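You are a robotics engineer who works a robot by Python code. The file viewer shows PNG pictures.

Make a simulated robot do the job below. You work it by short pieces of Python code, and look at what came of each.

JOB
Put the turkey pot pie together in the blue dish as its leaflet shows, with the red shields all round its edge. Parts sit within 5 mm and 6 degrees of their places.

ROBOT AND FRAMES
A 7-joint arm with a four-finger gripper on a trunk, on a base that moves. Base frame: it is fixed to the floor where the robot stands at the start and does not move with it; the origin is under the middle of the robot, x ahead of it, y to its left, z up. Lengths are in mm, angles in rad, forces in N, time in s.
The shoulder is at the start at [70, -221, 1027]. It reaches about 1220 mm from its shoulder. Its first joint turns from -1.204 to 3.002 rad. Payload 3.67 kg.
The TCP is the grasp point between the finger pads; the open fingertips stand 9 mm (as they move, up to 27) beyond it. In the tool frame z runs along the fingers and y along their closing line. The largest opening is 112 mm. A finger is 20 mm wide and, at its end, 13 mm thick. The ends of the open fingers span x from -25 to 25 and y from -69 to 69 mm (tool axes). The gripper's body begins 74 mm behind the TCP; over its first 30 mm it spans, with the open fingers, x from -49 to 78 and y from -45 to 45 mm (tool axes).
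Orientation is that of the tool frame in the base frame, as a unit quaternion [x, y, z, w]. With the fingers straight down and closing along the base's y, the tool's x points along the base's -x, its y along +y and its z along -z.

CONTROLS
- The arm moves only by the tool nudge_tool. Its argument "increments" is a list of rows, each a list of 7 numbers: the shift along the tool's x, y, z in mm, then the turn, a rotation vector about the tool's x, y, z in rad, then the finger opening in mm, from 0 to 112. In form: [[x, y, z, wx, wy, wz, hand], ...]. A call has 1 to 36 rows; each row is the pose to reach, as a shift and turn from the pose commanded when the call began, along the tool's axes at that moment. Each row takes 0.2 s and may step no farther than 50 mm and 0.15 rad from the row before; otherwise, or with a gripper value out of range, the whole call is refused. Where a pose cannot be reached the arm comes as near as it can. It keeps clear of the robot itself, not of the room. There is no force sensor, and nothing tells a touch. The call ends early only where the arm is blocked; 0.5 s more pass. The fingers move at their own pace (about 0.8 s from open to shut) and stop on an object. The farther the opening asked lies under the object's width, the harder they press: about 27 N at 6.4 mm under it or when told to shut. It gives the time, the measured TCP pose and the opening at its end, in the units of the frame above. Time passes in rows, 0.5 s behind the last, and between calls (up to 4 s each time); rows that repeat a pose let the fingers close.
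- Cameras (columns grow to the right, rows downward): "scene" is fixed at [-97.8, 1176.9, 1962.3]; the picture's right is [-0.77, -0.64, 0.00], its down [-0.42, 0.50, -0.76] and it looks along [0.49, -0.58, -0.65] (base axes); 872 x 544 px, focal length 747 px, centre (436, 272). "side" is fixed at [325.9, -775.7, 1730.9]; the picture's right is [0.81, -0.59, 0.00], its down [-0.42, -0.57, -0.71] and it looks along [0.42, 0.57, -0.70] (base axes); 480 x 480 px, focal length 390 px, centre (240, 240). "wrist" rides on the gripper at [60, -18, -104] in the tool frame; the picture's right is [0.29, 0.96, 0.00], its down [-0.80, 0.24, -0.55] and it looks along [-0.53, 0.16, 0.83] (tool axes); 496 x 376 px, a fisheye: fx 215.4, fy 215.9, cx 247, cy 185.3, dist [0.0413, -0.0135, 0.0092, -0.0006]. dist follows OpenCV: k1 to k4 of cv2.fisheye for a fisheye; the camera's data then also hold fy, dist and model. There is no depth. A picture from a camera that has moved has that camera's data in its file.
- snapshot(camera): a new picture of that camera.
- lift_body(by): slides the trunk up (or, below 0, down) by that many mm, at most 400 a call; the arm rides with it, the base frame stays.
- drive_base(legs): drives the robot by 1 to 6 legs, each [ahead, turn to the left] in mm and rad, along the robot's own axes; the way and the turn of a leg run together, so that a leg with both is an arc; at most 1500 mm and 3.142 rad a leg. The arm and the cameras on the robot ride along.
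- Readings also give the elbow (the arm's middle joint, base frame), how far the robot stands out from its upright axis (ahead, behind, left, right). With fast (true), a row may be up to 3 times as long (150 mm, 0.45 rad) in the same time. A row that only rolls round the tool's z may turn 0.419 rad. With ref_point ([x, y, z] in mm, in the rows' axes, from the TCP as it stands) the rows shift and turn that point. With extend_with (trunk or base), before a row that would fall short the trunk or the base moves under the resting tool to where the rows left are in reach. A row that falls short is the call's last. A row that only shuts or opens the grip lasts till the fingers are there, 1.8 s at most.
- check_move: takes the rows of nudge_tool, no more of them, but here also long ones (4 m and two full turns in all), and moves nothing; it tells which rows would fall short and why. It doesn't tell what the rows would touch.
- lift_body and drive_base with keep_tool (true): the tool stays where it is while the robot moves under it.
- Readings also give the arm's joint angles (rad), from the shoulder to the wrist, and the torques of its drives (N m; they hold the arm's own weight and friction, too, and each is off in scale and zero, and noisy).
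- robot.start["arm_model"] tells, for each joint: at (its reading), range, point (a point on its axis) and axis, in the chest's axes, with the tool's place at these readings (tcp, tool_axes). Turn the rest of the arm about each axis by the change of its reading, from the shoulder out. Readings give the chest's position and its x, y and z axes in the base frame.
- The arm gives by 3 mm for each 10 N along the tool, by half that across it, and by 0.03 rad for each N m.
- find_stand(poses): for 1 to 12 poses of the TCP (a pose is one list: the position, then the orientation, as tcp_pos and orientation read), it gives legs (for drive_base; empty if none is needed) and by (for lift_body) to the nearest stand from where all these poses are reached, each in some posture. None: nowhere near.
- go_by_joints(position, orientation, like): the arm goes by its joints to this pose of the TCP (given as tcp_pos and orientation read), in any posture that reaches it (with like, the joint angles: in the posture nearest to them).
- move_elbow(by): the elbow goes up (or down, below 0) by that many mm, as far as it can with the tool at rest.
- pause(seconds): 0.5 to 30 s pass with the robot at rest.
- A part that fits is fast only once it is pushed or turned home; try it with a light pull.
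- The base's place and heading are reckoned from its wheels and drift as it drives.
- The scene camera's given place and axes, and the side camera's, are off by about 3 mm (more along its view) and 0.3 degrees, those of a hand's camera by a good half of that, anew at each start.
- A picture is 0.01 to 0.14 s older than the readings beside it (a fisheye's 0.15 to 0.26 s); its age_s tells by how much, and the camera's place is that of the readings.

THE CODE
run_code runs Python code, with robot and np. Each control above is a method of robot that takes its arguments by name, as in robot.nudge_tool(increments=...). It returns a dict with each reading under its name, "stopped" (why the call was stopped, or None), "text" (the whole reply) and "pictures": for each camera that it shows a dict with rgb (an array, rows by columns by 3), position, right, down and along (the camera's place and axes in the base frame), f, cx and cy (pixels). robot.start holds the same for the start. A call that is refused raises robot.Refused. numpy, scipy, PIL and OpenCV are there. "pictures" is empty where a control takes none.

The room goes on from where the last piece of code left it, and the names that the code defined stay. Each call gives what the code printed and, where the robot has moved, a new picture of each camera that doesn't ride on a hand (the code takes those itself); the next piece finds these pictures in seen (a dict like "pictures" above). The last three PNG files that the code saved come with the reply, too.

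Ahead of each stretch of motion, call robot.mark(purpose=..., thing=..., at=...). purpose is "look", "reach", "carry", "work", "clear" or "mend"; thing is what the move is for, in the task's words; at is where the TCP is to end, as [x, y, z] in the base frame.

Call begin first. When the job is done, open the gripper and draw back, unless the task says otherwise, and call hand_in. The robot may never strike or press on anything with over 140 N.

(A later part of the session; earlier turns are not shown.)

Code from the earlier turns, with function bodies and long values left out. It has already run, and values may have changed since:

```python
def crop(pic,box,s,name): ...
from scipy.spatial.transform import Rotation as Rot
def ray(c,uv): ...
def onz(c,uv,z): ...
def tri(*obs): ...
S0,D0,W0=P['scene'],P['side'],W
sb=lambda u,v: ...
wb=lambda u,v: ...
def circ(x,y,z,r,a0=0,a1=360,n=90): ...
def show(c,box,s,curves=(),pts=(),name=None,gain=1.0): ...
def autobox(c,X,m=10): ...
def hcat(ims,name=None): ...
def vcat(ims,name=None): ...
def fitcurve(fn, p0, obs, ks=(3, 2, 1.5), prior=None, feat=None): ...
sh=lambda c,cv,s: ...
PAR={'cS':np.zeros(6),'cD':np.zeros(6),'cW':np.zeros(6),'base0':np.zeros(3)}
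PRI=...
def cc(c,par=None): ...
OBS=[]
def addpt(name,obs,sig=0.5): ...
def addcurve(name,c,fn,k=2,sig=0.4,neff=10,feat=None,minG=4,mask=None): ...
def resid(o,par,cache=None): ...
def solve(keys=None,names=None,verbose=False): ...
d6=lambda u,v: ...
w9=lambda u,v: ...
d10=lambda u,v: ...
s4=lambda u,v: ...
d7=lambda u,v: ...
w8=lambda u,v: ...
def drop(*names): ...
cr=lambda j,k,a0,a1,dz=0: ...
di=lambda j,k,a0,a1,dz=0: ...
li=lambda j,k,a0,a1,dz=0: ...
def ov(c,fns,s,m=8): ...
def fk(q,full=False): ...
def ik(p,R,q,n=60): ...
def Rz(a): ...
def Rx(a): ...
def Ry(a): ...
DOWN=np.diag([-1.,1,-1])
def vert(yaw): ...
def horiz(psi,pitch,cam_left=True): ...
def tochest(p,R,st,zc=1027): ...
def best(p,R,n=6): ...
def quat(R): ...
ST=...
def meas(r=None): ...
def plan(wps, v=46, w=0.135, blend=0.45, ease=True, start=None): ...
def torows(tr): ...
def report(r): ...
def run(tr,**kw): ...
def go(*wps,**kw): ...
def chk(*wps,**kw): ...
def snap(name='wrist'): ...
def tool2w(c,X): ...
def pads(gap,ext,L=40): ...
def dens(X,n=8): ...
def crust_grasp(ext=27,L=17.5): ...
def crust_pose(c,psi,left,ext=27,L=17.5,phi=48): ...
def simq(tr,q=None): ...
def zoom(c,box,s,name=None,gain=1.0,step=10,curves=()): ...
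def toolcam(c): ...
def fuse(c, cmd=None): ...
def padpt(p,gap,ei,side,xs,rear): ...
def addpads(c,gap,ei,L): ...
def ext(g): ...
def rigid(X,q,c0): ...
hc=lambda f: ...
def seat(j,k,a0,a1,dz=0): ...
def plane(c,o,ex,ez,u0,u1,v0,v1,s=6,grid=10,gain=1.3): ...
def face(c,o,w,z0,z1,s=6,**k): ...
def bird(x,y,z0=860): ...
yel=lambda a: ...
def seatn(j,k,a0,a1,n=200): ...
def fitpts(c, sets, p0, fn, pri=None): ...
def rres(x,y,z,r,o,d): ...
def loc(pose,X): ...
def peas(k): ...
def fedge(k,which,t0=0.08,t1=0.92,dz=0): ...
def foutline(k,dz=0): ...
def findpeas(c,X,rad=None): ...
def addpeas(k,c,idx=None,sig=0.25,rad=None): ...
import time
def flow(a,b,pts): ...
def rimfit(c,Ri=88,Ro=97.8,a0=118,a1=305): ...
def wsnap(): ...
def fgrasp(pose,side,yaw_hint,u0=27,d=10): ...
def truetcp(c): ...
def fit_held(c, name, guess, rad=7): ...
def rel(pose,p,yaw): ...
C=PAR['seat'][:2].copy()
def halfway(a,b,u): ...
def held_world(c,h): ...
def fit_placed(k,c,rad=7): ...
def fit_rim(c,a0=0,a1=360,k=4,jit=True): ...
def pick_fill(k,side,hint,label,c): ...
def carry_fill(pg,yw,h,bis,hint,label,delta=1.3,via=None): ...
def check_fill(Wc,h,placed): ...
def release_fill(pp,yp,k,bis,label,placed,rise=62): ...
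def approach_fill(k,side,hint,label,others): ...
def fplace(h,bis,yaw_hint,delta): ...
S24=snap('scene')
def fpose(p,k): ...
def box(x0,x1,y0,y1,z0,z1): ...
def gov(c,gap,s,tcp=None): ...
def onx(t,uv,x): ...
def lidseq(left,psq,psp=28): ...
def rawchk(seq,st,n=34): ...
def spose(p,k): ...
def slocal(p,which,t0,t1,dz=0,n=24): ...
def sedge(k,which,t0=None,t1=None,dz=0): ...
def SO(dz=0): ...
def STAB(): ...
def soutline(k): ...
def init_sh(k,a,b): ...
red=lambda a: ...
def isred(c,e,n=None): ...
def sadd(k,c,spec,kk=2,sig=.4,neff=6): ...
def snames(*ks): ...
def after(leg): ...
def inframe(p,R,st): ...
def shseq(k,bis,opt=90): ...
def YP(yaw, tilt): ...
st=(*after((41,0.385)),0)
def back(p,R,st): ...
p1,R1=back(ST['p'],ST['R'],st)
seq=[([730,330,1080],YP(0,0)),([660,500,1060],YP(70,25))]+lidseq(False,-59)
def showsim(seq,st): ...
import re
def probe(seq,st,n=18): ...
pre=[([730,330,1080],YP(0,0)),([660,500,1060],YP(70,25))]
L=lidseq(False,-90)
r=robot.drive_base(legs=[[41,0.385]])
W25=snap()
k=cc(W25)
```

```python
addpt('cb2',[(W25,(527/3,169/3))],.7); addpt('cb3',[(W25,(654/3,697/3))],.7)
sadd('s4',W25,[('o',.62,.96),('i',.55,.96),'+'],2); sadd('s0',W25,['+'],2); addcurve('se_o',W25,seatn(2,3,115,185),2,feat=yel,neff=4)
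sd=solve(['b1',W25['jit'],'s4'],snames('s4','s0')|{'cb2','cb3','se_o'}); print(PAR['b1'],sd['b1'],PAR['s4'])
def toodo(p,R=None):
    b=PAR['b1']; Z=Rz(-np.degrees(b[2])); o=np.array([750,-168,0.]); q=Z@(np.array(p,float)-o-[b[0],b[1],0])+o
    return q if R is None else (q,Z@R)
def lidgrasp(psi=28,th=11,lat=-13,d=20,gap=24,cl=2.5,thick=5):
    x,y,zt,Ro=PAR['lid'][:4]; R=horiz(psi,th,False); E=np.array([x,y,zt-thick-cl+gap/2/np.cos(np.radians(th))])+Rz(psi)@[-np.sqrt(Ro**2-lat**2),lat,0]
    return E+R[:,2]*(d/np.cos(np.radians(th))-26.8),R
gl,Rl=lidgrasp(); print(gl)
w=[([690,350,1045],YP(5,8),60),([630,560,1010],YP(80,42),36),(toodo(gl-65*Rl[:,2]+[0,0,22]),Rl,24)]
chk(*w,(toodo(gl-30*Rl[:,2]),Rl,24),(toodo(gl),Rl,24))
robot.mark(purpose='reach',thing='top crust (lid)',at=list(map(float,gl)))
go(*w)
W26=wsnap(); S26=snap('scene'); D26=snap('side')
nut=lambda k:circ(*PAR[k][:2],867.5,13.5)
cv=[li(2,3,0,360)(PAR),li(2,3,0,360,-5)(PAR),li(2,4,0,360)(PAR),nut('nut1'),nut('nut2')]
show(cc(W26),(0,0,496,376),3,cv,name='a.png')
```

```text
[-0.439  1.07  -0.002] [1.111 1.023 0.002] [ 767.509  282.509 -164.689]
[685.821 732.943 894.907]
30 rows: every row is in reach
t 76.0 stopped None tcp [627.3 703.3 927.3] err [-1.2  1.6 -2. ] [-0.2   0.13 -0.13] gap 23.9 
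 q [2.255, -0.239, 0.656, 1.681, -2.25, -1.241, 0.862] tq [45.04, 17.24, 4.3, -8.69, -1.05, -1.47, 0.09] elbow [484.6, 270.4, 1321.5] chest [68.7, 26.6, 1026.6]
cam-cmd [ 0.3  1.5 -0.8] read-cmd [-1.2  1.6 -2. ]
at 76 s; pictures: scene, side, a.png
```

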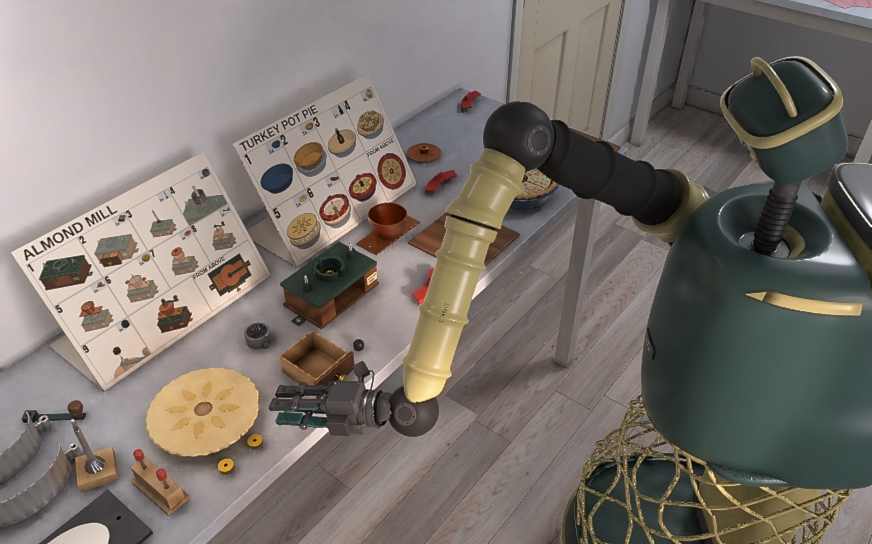

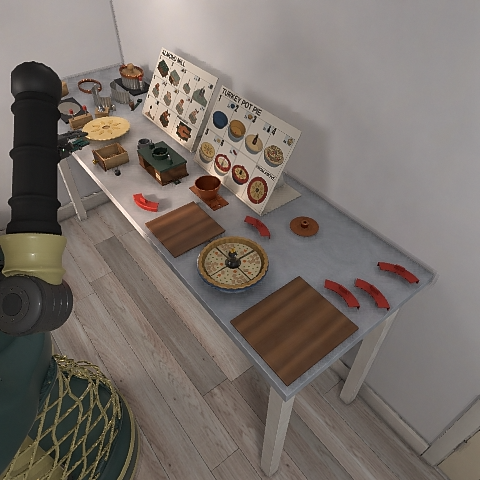

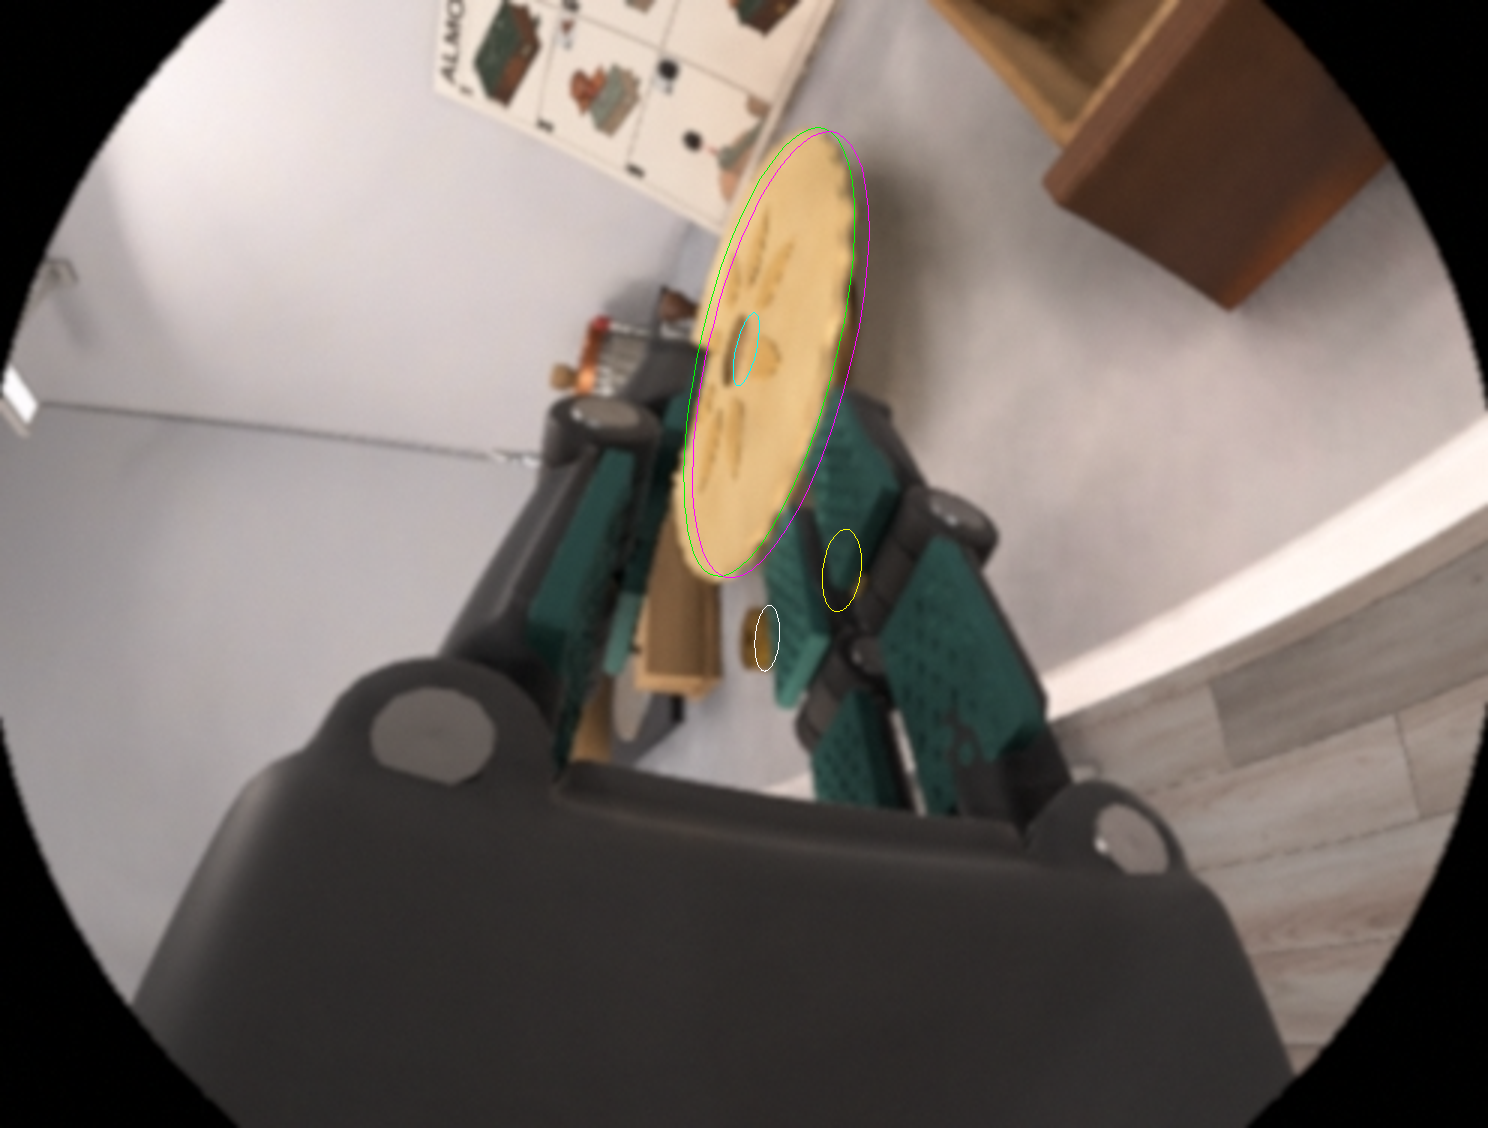

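```python
PAR['lid2']=np.r_[PAR['lid'][:2],892.5,5.]; PRI['lid2']=(PAR['lid2'].copy(),np.array([4,4,10,.7]))
l2=lambda a0,a1,bot=0,R=None:(lambda p:circ(p['lid2'][0],p['lid2'][1],p['lid2'][2]-bot*p['lid2'][3],R or 98.3,a0,a1,90))
for k in (3,2,1.5):
    e1=addcurve('l2a',W26,l2(-45,45),k,feat=yel); e2=addcurve('l2b',W26,l2(255,305,1),k,feat=yel); e3=addcurve('l2c',W26,l2(85,140),k,feat=yel); e4=addcurve('l2d',W26,l2(-40,100,0,16.3),min(k,1.5),neff=4); e5=addcurve('l2e',W26,l2(160,225),min(k,1.5))
    sd=solve(['lid2'],['l2a','l2b','l2c','l2d','l2e'])
print(PAR['lid2'],sd['lid2'],PAR['lid'])
k=cc(W26); d=ray(k,[(1230/3,311/3),(1045/3,186/3)])
print('drawer',tri((k,np.array([1230/3,311/3])),(cc(S0),s4(876,396))),tri((k,np.array([1045/3,186/3])),(cc(S0),s4(860,325))))
show(k,(205,30,310,235),6,[l2(0,360)(PAR),l2(0,360,1)(PAR),l2(0,360,0,16.3)(PAR)],pts=np.vstack([e1,e2,e3,e4,e5]),name='a.png',gain=1.1)
p,R=truetcp(W26); print('true',p,'cmd',ST['p'],Rot.from_matrix(R@ST['R'].T).as_rotvec(degrees=True))
gov(S26,24,7,(p,R)).save('b.png')
```

```text
[771.317 794.866 893.36    4.202] [0.452 0.351 0.185 0.283] [771.369 793.153 888.957  98.356  16.32 ]
drawer (array([644.264, 630.983, 864.078]), [array([0.34, 0.46]), array([-0.09, -0.13])]) (array([648.001, 630.544, 909.851]), [array([-0.89, -1.78]), array([0.09, 0.44])])
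true [629.026 704.537 927.896] cmd [628.489 701.718 929.31 ] [-0.207  0.133 -0.214]
at 76 s; pictures: a.png, b.png
```

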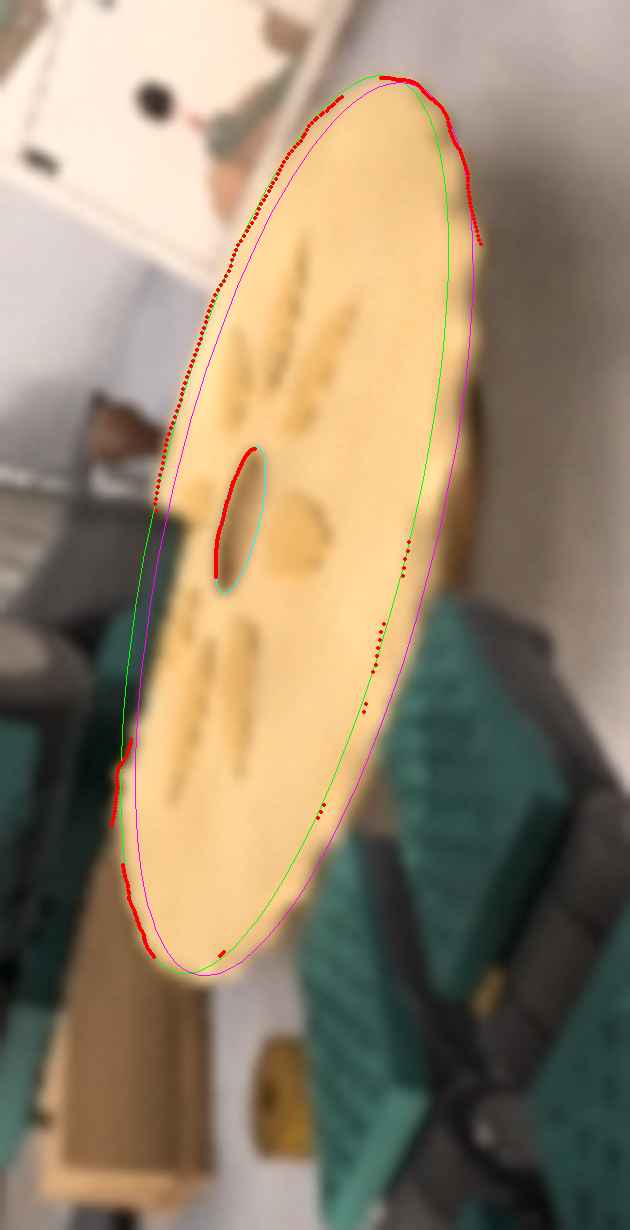

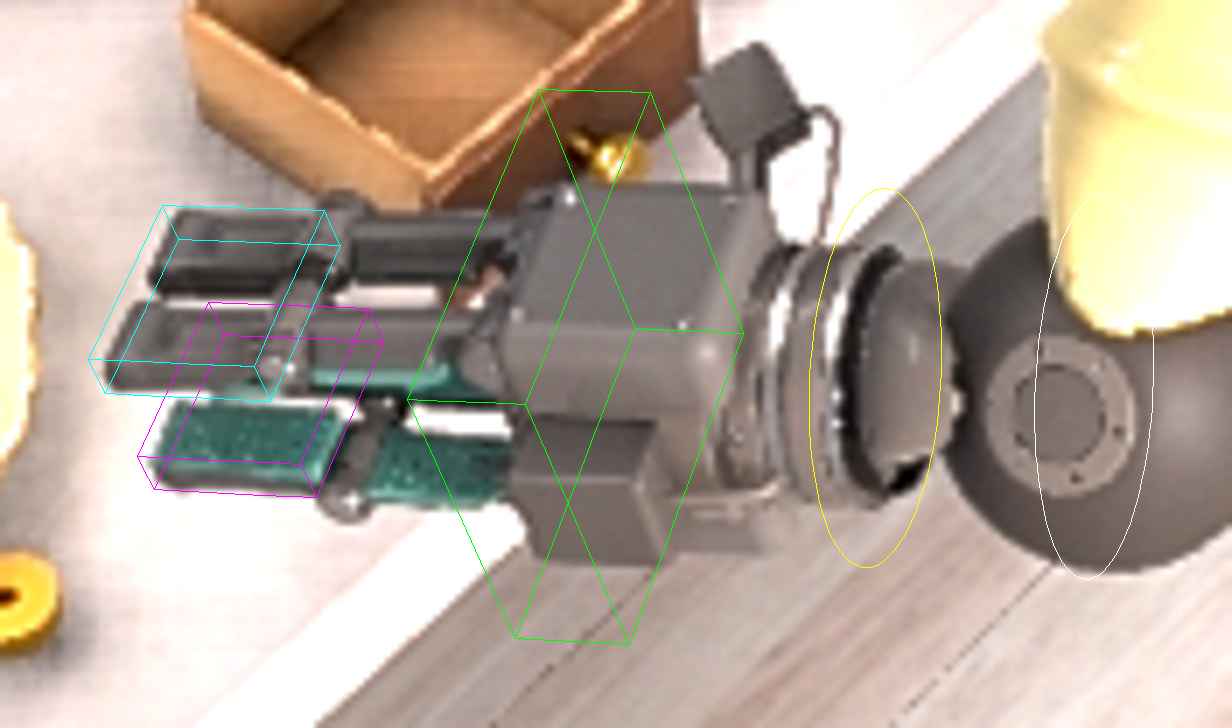

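```python
X=onz(cc(W26),[(205+486/6,30+470/6),(205+470/6,30+570/6),(205+482/6,30+400/6)],863.5); print('stand radius',np.hypot(*(X[:,:2]-PAR['lid2'][:2]).T))
def lidgrasp(psi=28,th=11,lat=-13,d=20,gap=24,cl=2.5,thick=4.8):
    x,y,zt=PAR['lid2'][:3]; Ro=98.3; R=horiz(psi,th,False); E=np.array([x,y,zt-thick-cl+gap/2/np.cos(np.radians(th))])+Rz(psi)@[-np.sqrt(Ro**2-lat**2),lat,0]
    return E+R[:,2]*(d/np.cos(np.radians(th))-26.8),R
gl,Rl=lidgrasp(); off=truetcp(W26)[0]-ST['p']; print(gl,off)
robot.mark(purpose='reach',thing='top crust (lid)',at=list(map(float,gl)))
go((gl-off-36*Rl[:,2],Rl,24,0.4),(gl-off,Rl,24,0.25))
W27=wsnap(); S27=snap('scene')
show(cc(W27),(150,0,380,280),4,[l2(0,360)(PAR),l2(0,360,1)(PAR),l2(0,360,0,16.3)(PAR)],name='a.png',gain=1.1)
crop(S27,(190,350,400,470),7,'b.png')
```

```text
stand radius [56.072 56.425 54.469]
[685.82  734.683 899.51 ] [ 0.537  2.818 -1.414]
t 77.9 stopped None tcp [683.4 731.9 898.8] err [-1.9  0.  -2.1] [-0.2   0.13 -0.13] gap 23.9 
 q [2.161, -0.239, 0.588, 1.539, -2.297, -1.166, 0.838] tq [47.81, 15.51, 5.17, -8.63, -1.09, -1.5, 0.02] elbow [503.6, 292.0, 1280.1] chest [68.7, 26.5, 1026.7]
cam-cmd [-1.6  1.7 -1.7] read-cmd [-1.9  0.  -2.1]
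at 78 s; pictures: scene, side, a.png, b.png
```

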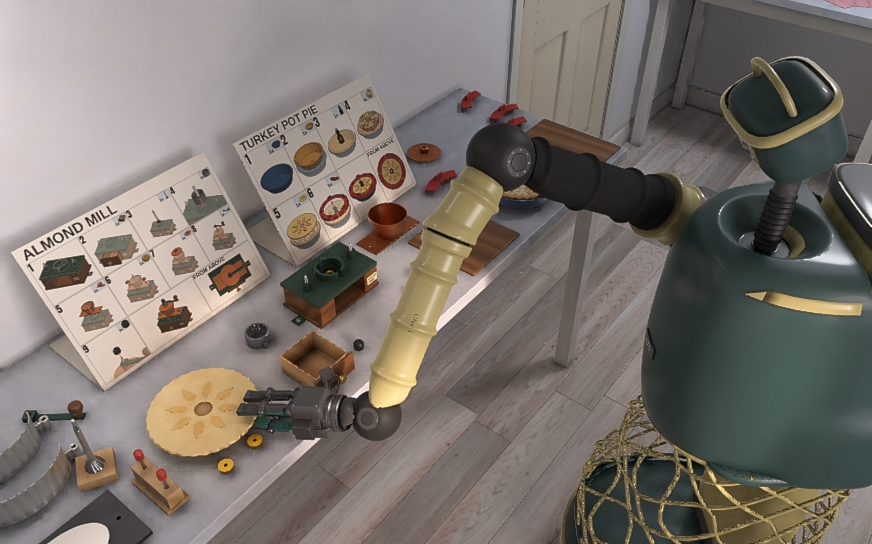

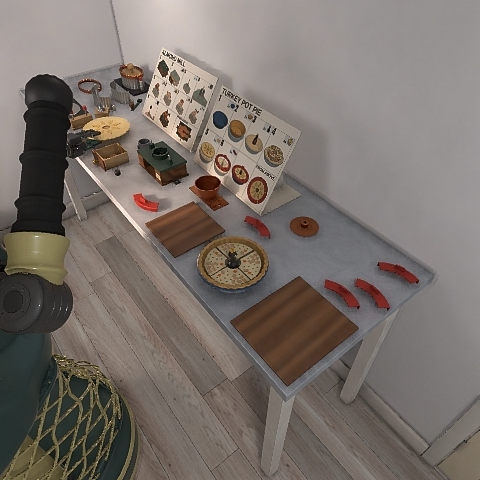

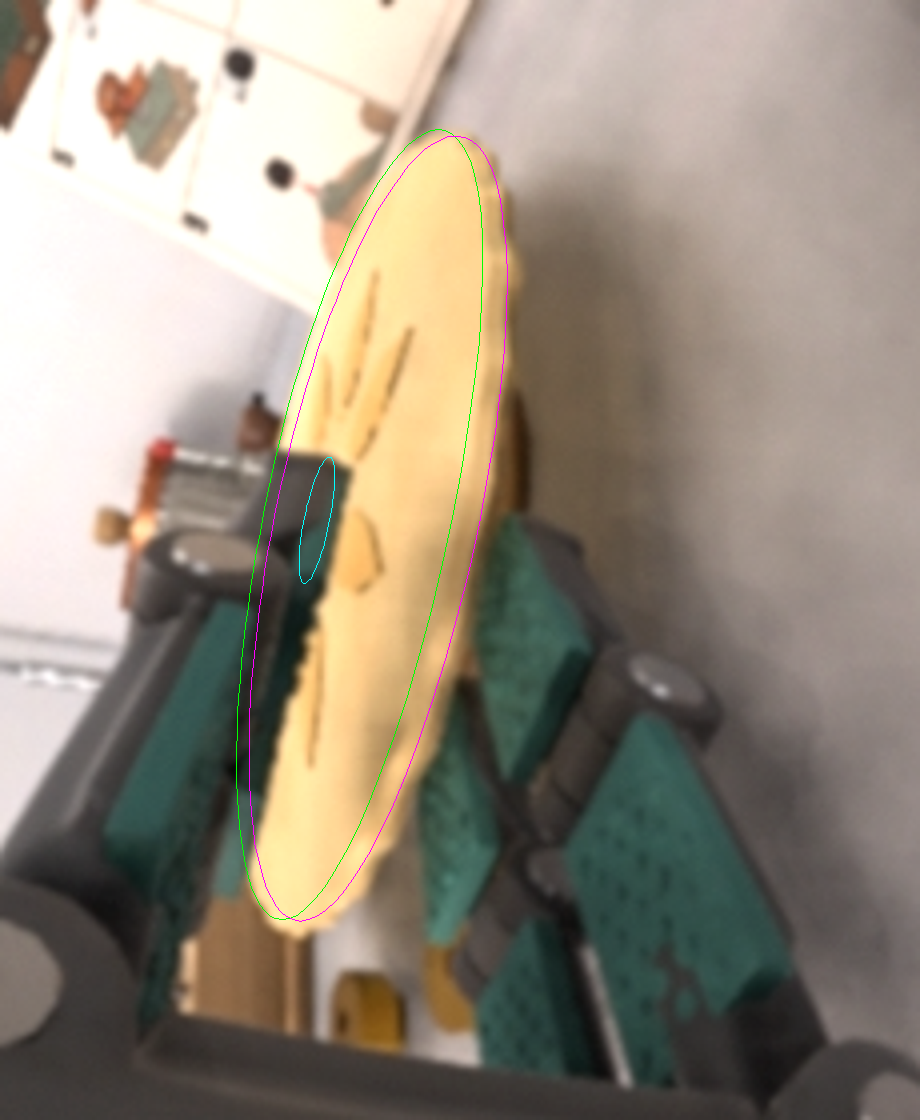

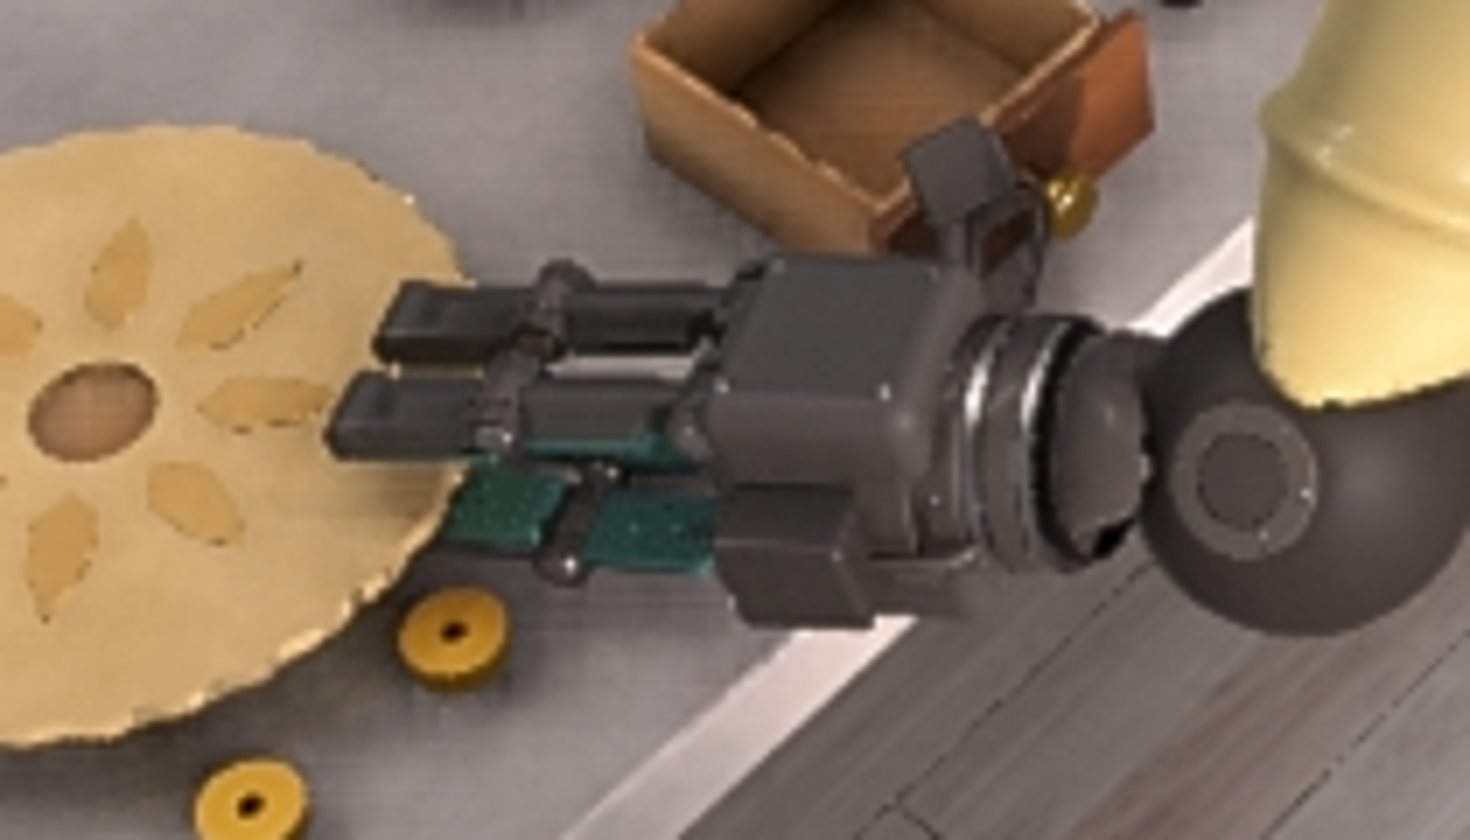

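```python
p0=ST['p'].copy(); piv=p0+16*Rl[:,2]
def lp(h,th,g,d=(0,0)): R=horiz(28,th,False); return (piv+[d[0],d[1],h]-16*R[:,2],R,g)
robot.mark(purpose='carry',thing='top crust (lid)',at=[750.,-63.,930.])
tr=[lp(3,10.3,15),lp(7,8.7,11),lp(12,6.5,0),lp(19,4,0),lp(30,1,0),lp(48,-1.5,0),lp(72,-3,0,(-3,-4)),lp(92,-3,0,(-7,-12)),lp(102,-3,0,(-10,-18))]
run(tr)
W28=wsnap(); S28=snap('scene'); D28=snap('side')
# lid centre in the tool frame
c_t=Rl.T@(np.r_[PAR['lid2'][:2],PAR['lid2'][2]]-truetcp(W27)[0]); print(c_t)
PAR['lt']=np.array([c_t[0],-1.,104.,-0.05,0]); PRI['lt']=(PAR['lt'].copy(),np.array([5,3,5,.2,.2]))
def lidt(R,a0,a1,bot=0,n=90):
    def fn(p):
        a=np.radians(np.linspace(a0,a1,n)); q=p['lt']; X=np.c_[R*np.sin(a),np.full(n,4.8*bot-2.4),R*np.cos(a)]
        M=Rot.from_rotvec([q[3],0,q[4]]).as_matrix(); return (X+[0,0,88])@M.T+q[:3]-[0,0,88]
    return fn
T28=toolcam(W28)
show(cc(T28),(150,0,380,280),4,[lidt(98.3,0,360)(PAR),lidt(98.3,0,360,1)(PAR),lidt(16.3,0,360)(PAR)],name='a.png',gain=1.1)
```

```text
t 80.3 stopped None tcp [674.  714.8 998.5] err [-1.   1.1 -0.5] [-0.18  0.12 -0.1 ] gap 5.3 
 q [2.253, -0.215, 0.618, 1.621, -2.428, -1.351, 0.88] tq [48.22, 15.96, 4.21, -9.34, -1.33, -1.79, -0.04] elbow [492.7, 265.6, 1321.5] chest [68.8, 26.6, 1026.9]
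cam-cmd [ 0.4  1.2 -1.1] read-cmd [-1.   1.1 -0.5]
[-13.092 -14.519 104.362]
at 80 s; pictures: scene, side, a.png
```

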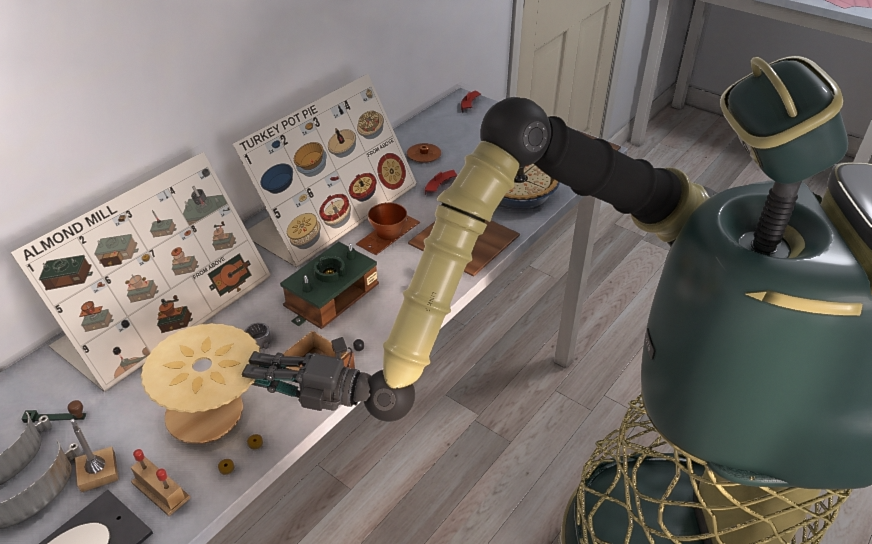

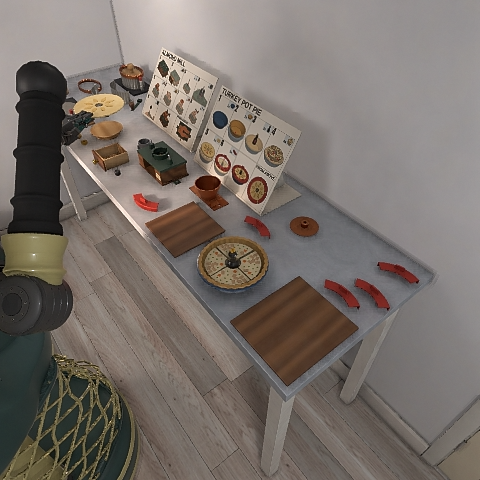

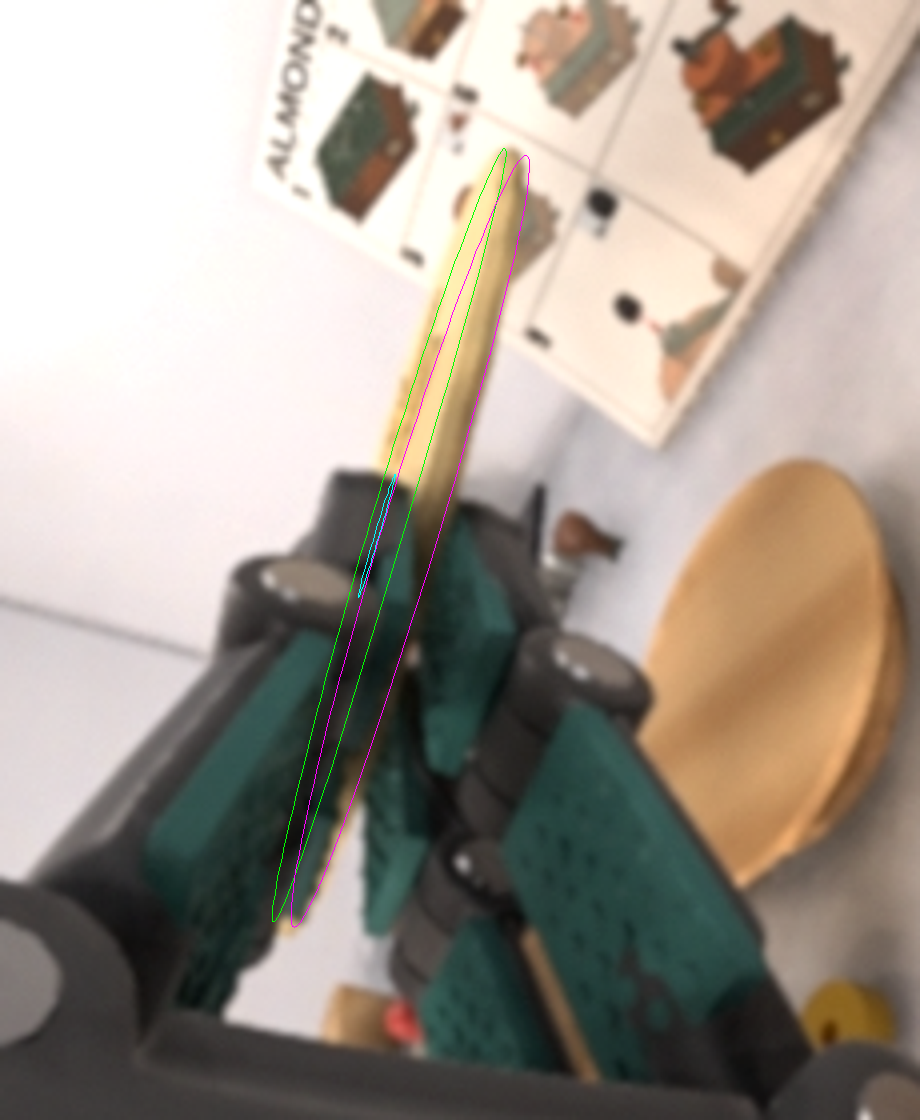

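```python
def fit_lid_tool(Wc):
    T=toolcam(Wc); out=[]
    for k in (3,2,1.5):
        out=[addcurve('lt1',T,lidt(98.3,15,75),k,feat=yel),addcurve('lt2',T,lidt(98.3,100,150,1),k,feat=yel),addcurve('lt3',T,lidt(98.3,205,250,1),k,feat=yel,neff=5),addcurve('lt4',T,lidt(98.3,74,100),k,feat=yel,neff=4)]
        sd=solve(['lt'],['lt1','lt2','lt3','lt4'])
    print('lt',PAR['lt'][:3],np.degrees(PAR['lt'][3:]),sd['lt'])
    im=show(cc(T),(205,25,300,245),5,[lidt(98.3,0,360)(PAR),lidt(98.3,0,360,1)(PAR)],pts=np.vstack(out)); OBS[:]=[o for o in OBS if o[0][:2]!='lt']; return im
def lidw(R,a0,a1,bot=0,n=70,key='lw'):
    return lambda p:circ(0,0,-4.8*bot,R,a0,a1,n)@Rot.from_rotvec([p[key][3],p[key][4],0]).as_matrix().T+p[key][:3]
def lid_from_tool(p,R):
    X=lidt(98.3,0,360)(PAR)[:-1]@R.T+p; c=X.mean(0); n=np.linalg.svd(X-c)[2][2]; n*=np.sign(n[2]); return np.r_[c,-n[1],n[0]]
im=fit_lid_tool(W28)
PAR['lw']=lid_from_tool(*truetcp(W28)); print(PAR['lw']); PRI['lw']=(PAR['lw'].copy(),np.array([9,9,9,.1,.1]))
for k in (3,2,1.5):
    e1=addcurve('lw1',S28,lidw(98.3,-80,60),k,feat=yel); e2=addcurve('lw2',S28,lidw(98.3,75,180,1),k,feat=yel); e3=addcurve('lw3',S28,lidw(16.3,80,220),k,feat=yel,neff=5)
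    e4=addcurve('lw4',D28,lidw(98.3,0,160),min(k,2),feat=yel); e5=addcurve('lw5',D28,lidw(98.3,235,340,1),min(k,2),feat=yel)
    sd=solve(['lw'],['lw1','lw2','lw3','lw4','lw5'])
print(PAR['lw'],sd['lw']); drop('lw1','lw2','lw3','lw4','lw5')
F=[lidw(98.3,0,360),lidw(98.3,0,360,1),lidw(16.3,0,360)]
hcat([im,ov(S28,F,6),ov(D28,F,9)],'a.png')
```

```text
lt [-14.744  -0.216 108.697] [-1.245  0.282] [0.271 0.167 0.509 0.002 0.002]
[ 764.839  779.778 1004.311    0.015   -0.024]
[ 761.351  775.747 1000.194    0.004   -0.024] [0.383 0.254 0.335 0.004 0.004]
at 80 s; pictures: a.png
```

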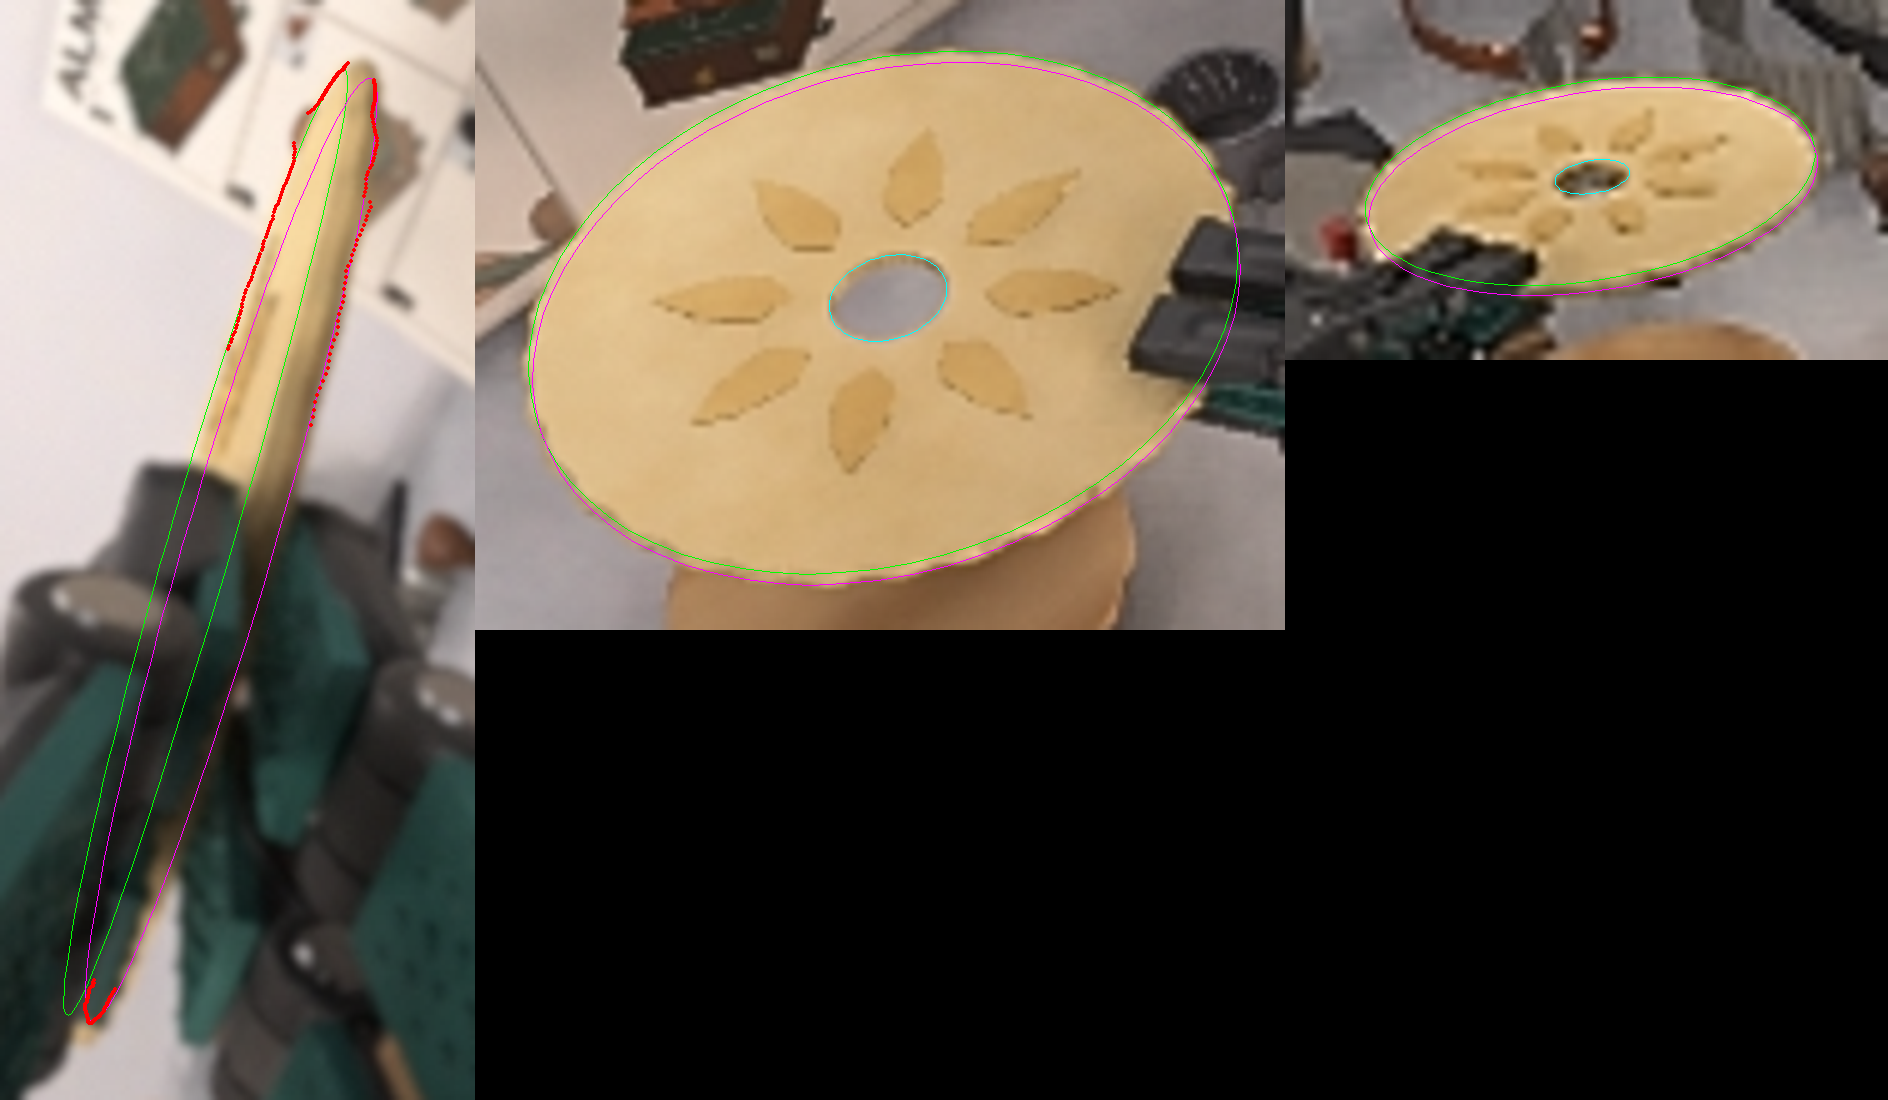

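```python
LT=np.array([-14.3,1.9,104.5])   # lid mid-plane centre in the tool frame
hcat([zoom(S24,(505,150,535,185),22,step=5),zoom(D28,(218,240,248,275),22,step=5,gain=1.3)],'a.png')
def lidpose(psi,th,cen):
    R=horiz(psi,th,False); return np.array(cen)-R@LT,R
for psq in (-59,-63,-70,-85):
    a=lidpose(psq,-1.4,np.r_[C,985]); b=lidpose(psq,-1.4,np.r_[C,935]); c_=lidpose(psq,5,np.r_[C,923]); hq=Rz(psq)[:,0]
    w=[(np.r_[655,330,1020],horiz((28+psq)/2-5,-2,False),0),(*a,0),(*b,0),(*c_,0),(c_[0]+[0,0,12],horiz(psq,36,False),34),(c_[0]+[0,0,14]-32*hq,horiz(psq,36,False),34),(c_[0]+[0,0,60]-40*hq,horiz(psq,50,False),34)]
    print(psq,end=' '); chk(*w); s=simq(plan(w)); print(s[:,7].max().round(1),s[:,3].max().round(2),s[-8].round(2))
print(tri((cc(S0),sb(-190+0*1,0)*0+[220+653/5,60+922/5]),(cc(W25),np.array([1363/3,240/3]))))
```

```text
-59 27 rows: would fall short: row 17, 18, 19, 20, 21, 22, 23, 24, 25, 26 (row 17: joint 4 at its end (1 is at the shoulder); short by 9.0 mm and 0.017 rad; another posture of the arm reaches the last pose; with extend_with the robot looks for a place from which the rows are in reach)
10.7 2.51 [ 2.54  0.46  0.08  2.51 -1.61 -1.9   1.55  4.92]
-63 27 rows: every row is in reach
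0.0 2.5 [ 2.54  0.48  0.09  2.48 -1.56 -1.92  1.54  0.  ]
-70 27 rows: every row is in reach
0.2 2.42 [ 2.53  0.47  0.09  2.39 -1.46 -1.91  1.52  0.  ]
-85 27 rows: every row is in reach
0.1 2.25 [ 2.5   0.43  0.04  2.21 -1.25 -1.9   1.46  0.  ]
(array([835.946, 343.676, 959.187]), [array([-0.22, -0.3 ]), array([-0.63, -0.62])])
at 80 s; pictures: scene, side, a.png
```

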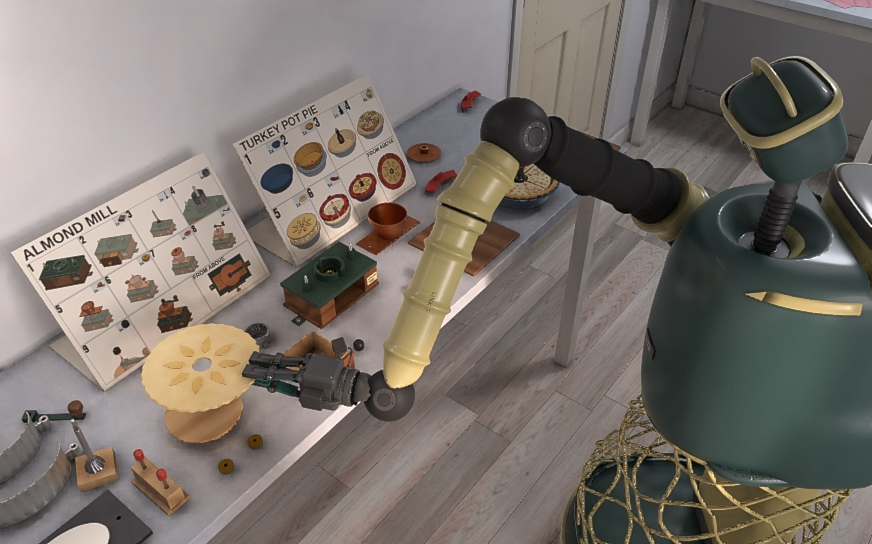

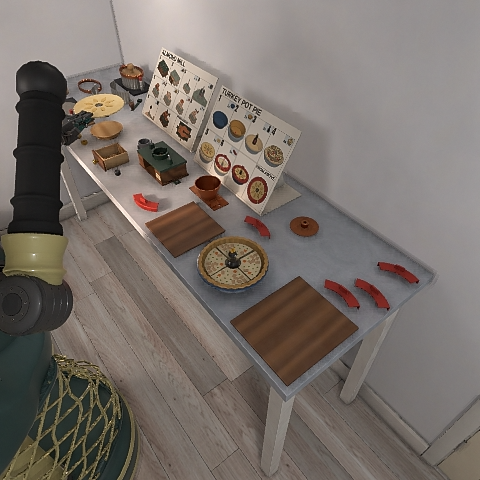

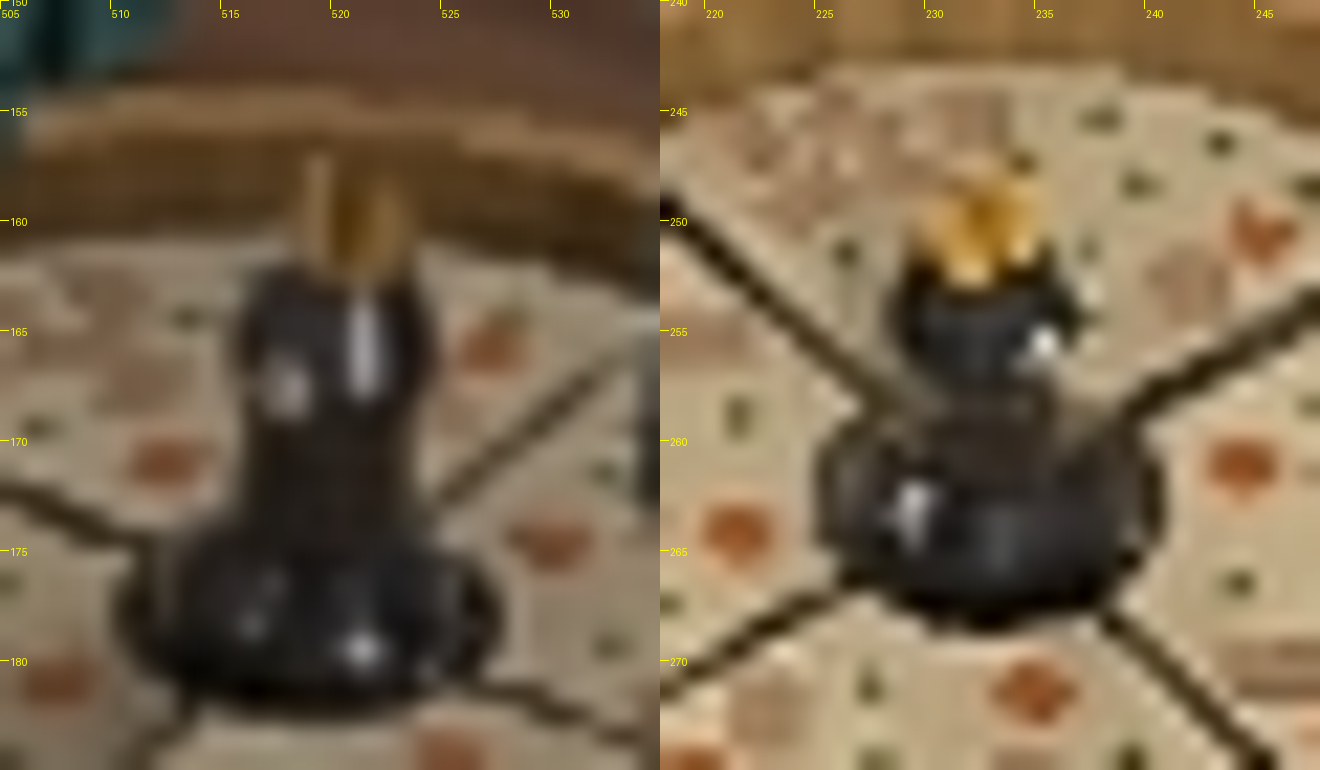

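```python
BH,res=tri((cc(S24),np.array([520.2,165.7])),(cc(D28),np.array([232.6,254.3]))); print(BH,res,PAR['seat'],PAR['dish'])
a=lidpose(-63,-1.4,np.r_[750.2,-167.6,976]); a=toodo(*a)
robot.mark(purpose='carry',thing='top crust (lid)',at=list(map(float,a[0]-[0,0,45])))
go((np.r_[655,340,1015],horiz(-20,-2,False),0),(a[0]+[-6,30,22],a[1],0),(a[0],a[1],0,0.5),v=42,w=0.11)
W29=wsnap(); S29=snap('scene'); D29=snap('side')
p,R=truetcp(W29); PAR['lw']=np.r_[p+R@(LT-[0,2.4,0]),0,0]; PRI['lw']=(PAR['lw'].copy(),np.array([9,9,9,.1,.1])); print(PAR['lw'])
hcat([ov(S29,F,8,14),ov(D29,F,9,12)],'a.png')
show(cc(W29),(150,0,380,280),4,[f(PAR) for f in F]+[seat(2,3,0,360)(PAR),di(2,3,0,360)(PAR)],name='b.png',gain=1.1)
```

```text
[ 750.239 -168.224  936.736] [array([0.07, 0.07]), array([ 0.06, -0.07])] [ 751.188 -167.26   908.892   -0.002   -0.003] [ 750.067 -168.56   903.923  100.802   91.662  864.      73.   ]
t 85.8 stopped None tcp [688.4 -82.1 975.9] err [-1.9  0.   0.6] [-0.23  0.2  -0.03] gap 5.3 
 q [2.569, 0.063, -0.093, 2.487, -1.457, -1.611, 1.489] tq [31.32, -2.6, -3.29, 0.41, 0.01, -2.26, -0.04] elbow [525.2, 69.2, 1445.0] chest [69.5, 26.6, 1027.8]
cam-cmd [-0.6  0.8  0.2] read-cmd [-1.9  0.   0.6]
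[ 748.821 -167.198  978.938    0.       0.   ]
at 86 s; pictures: scene, side, a.png, b.png
```

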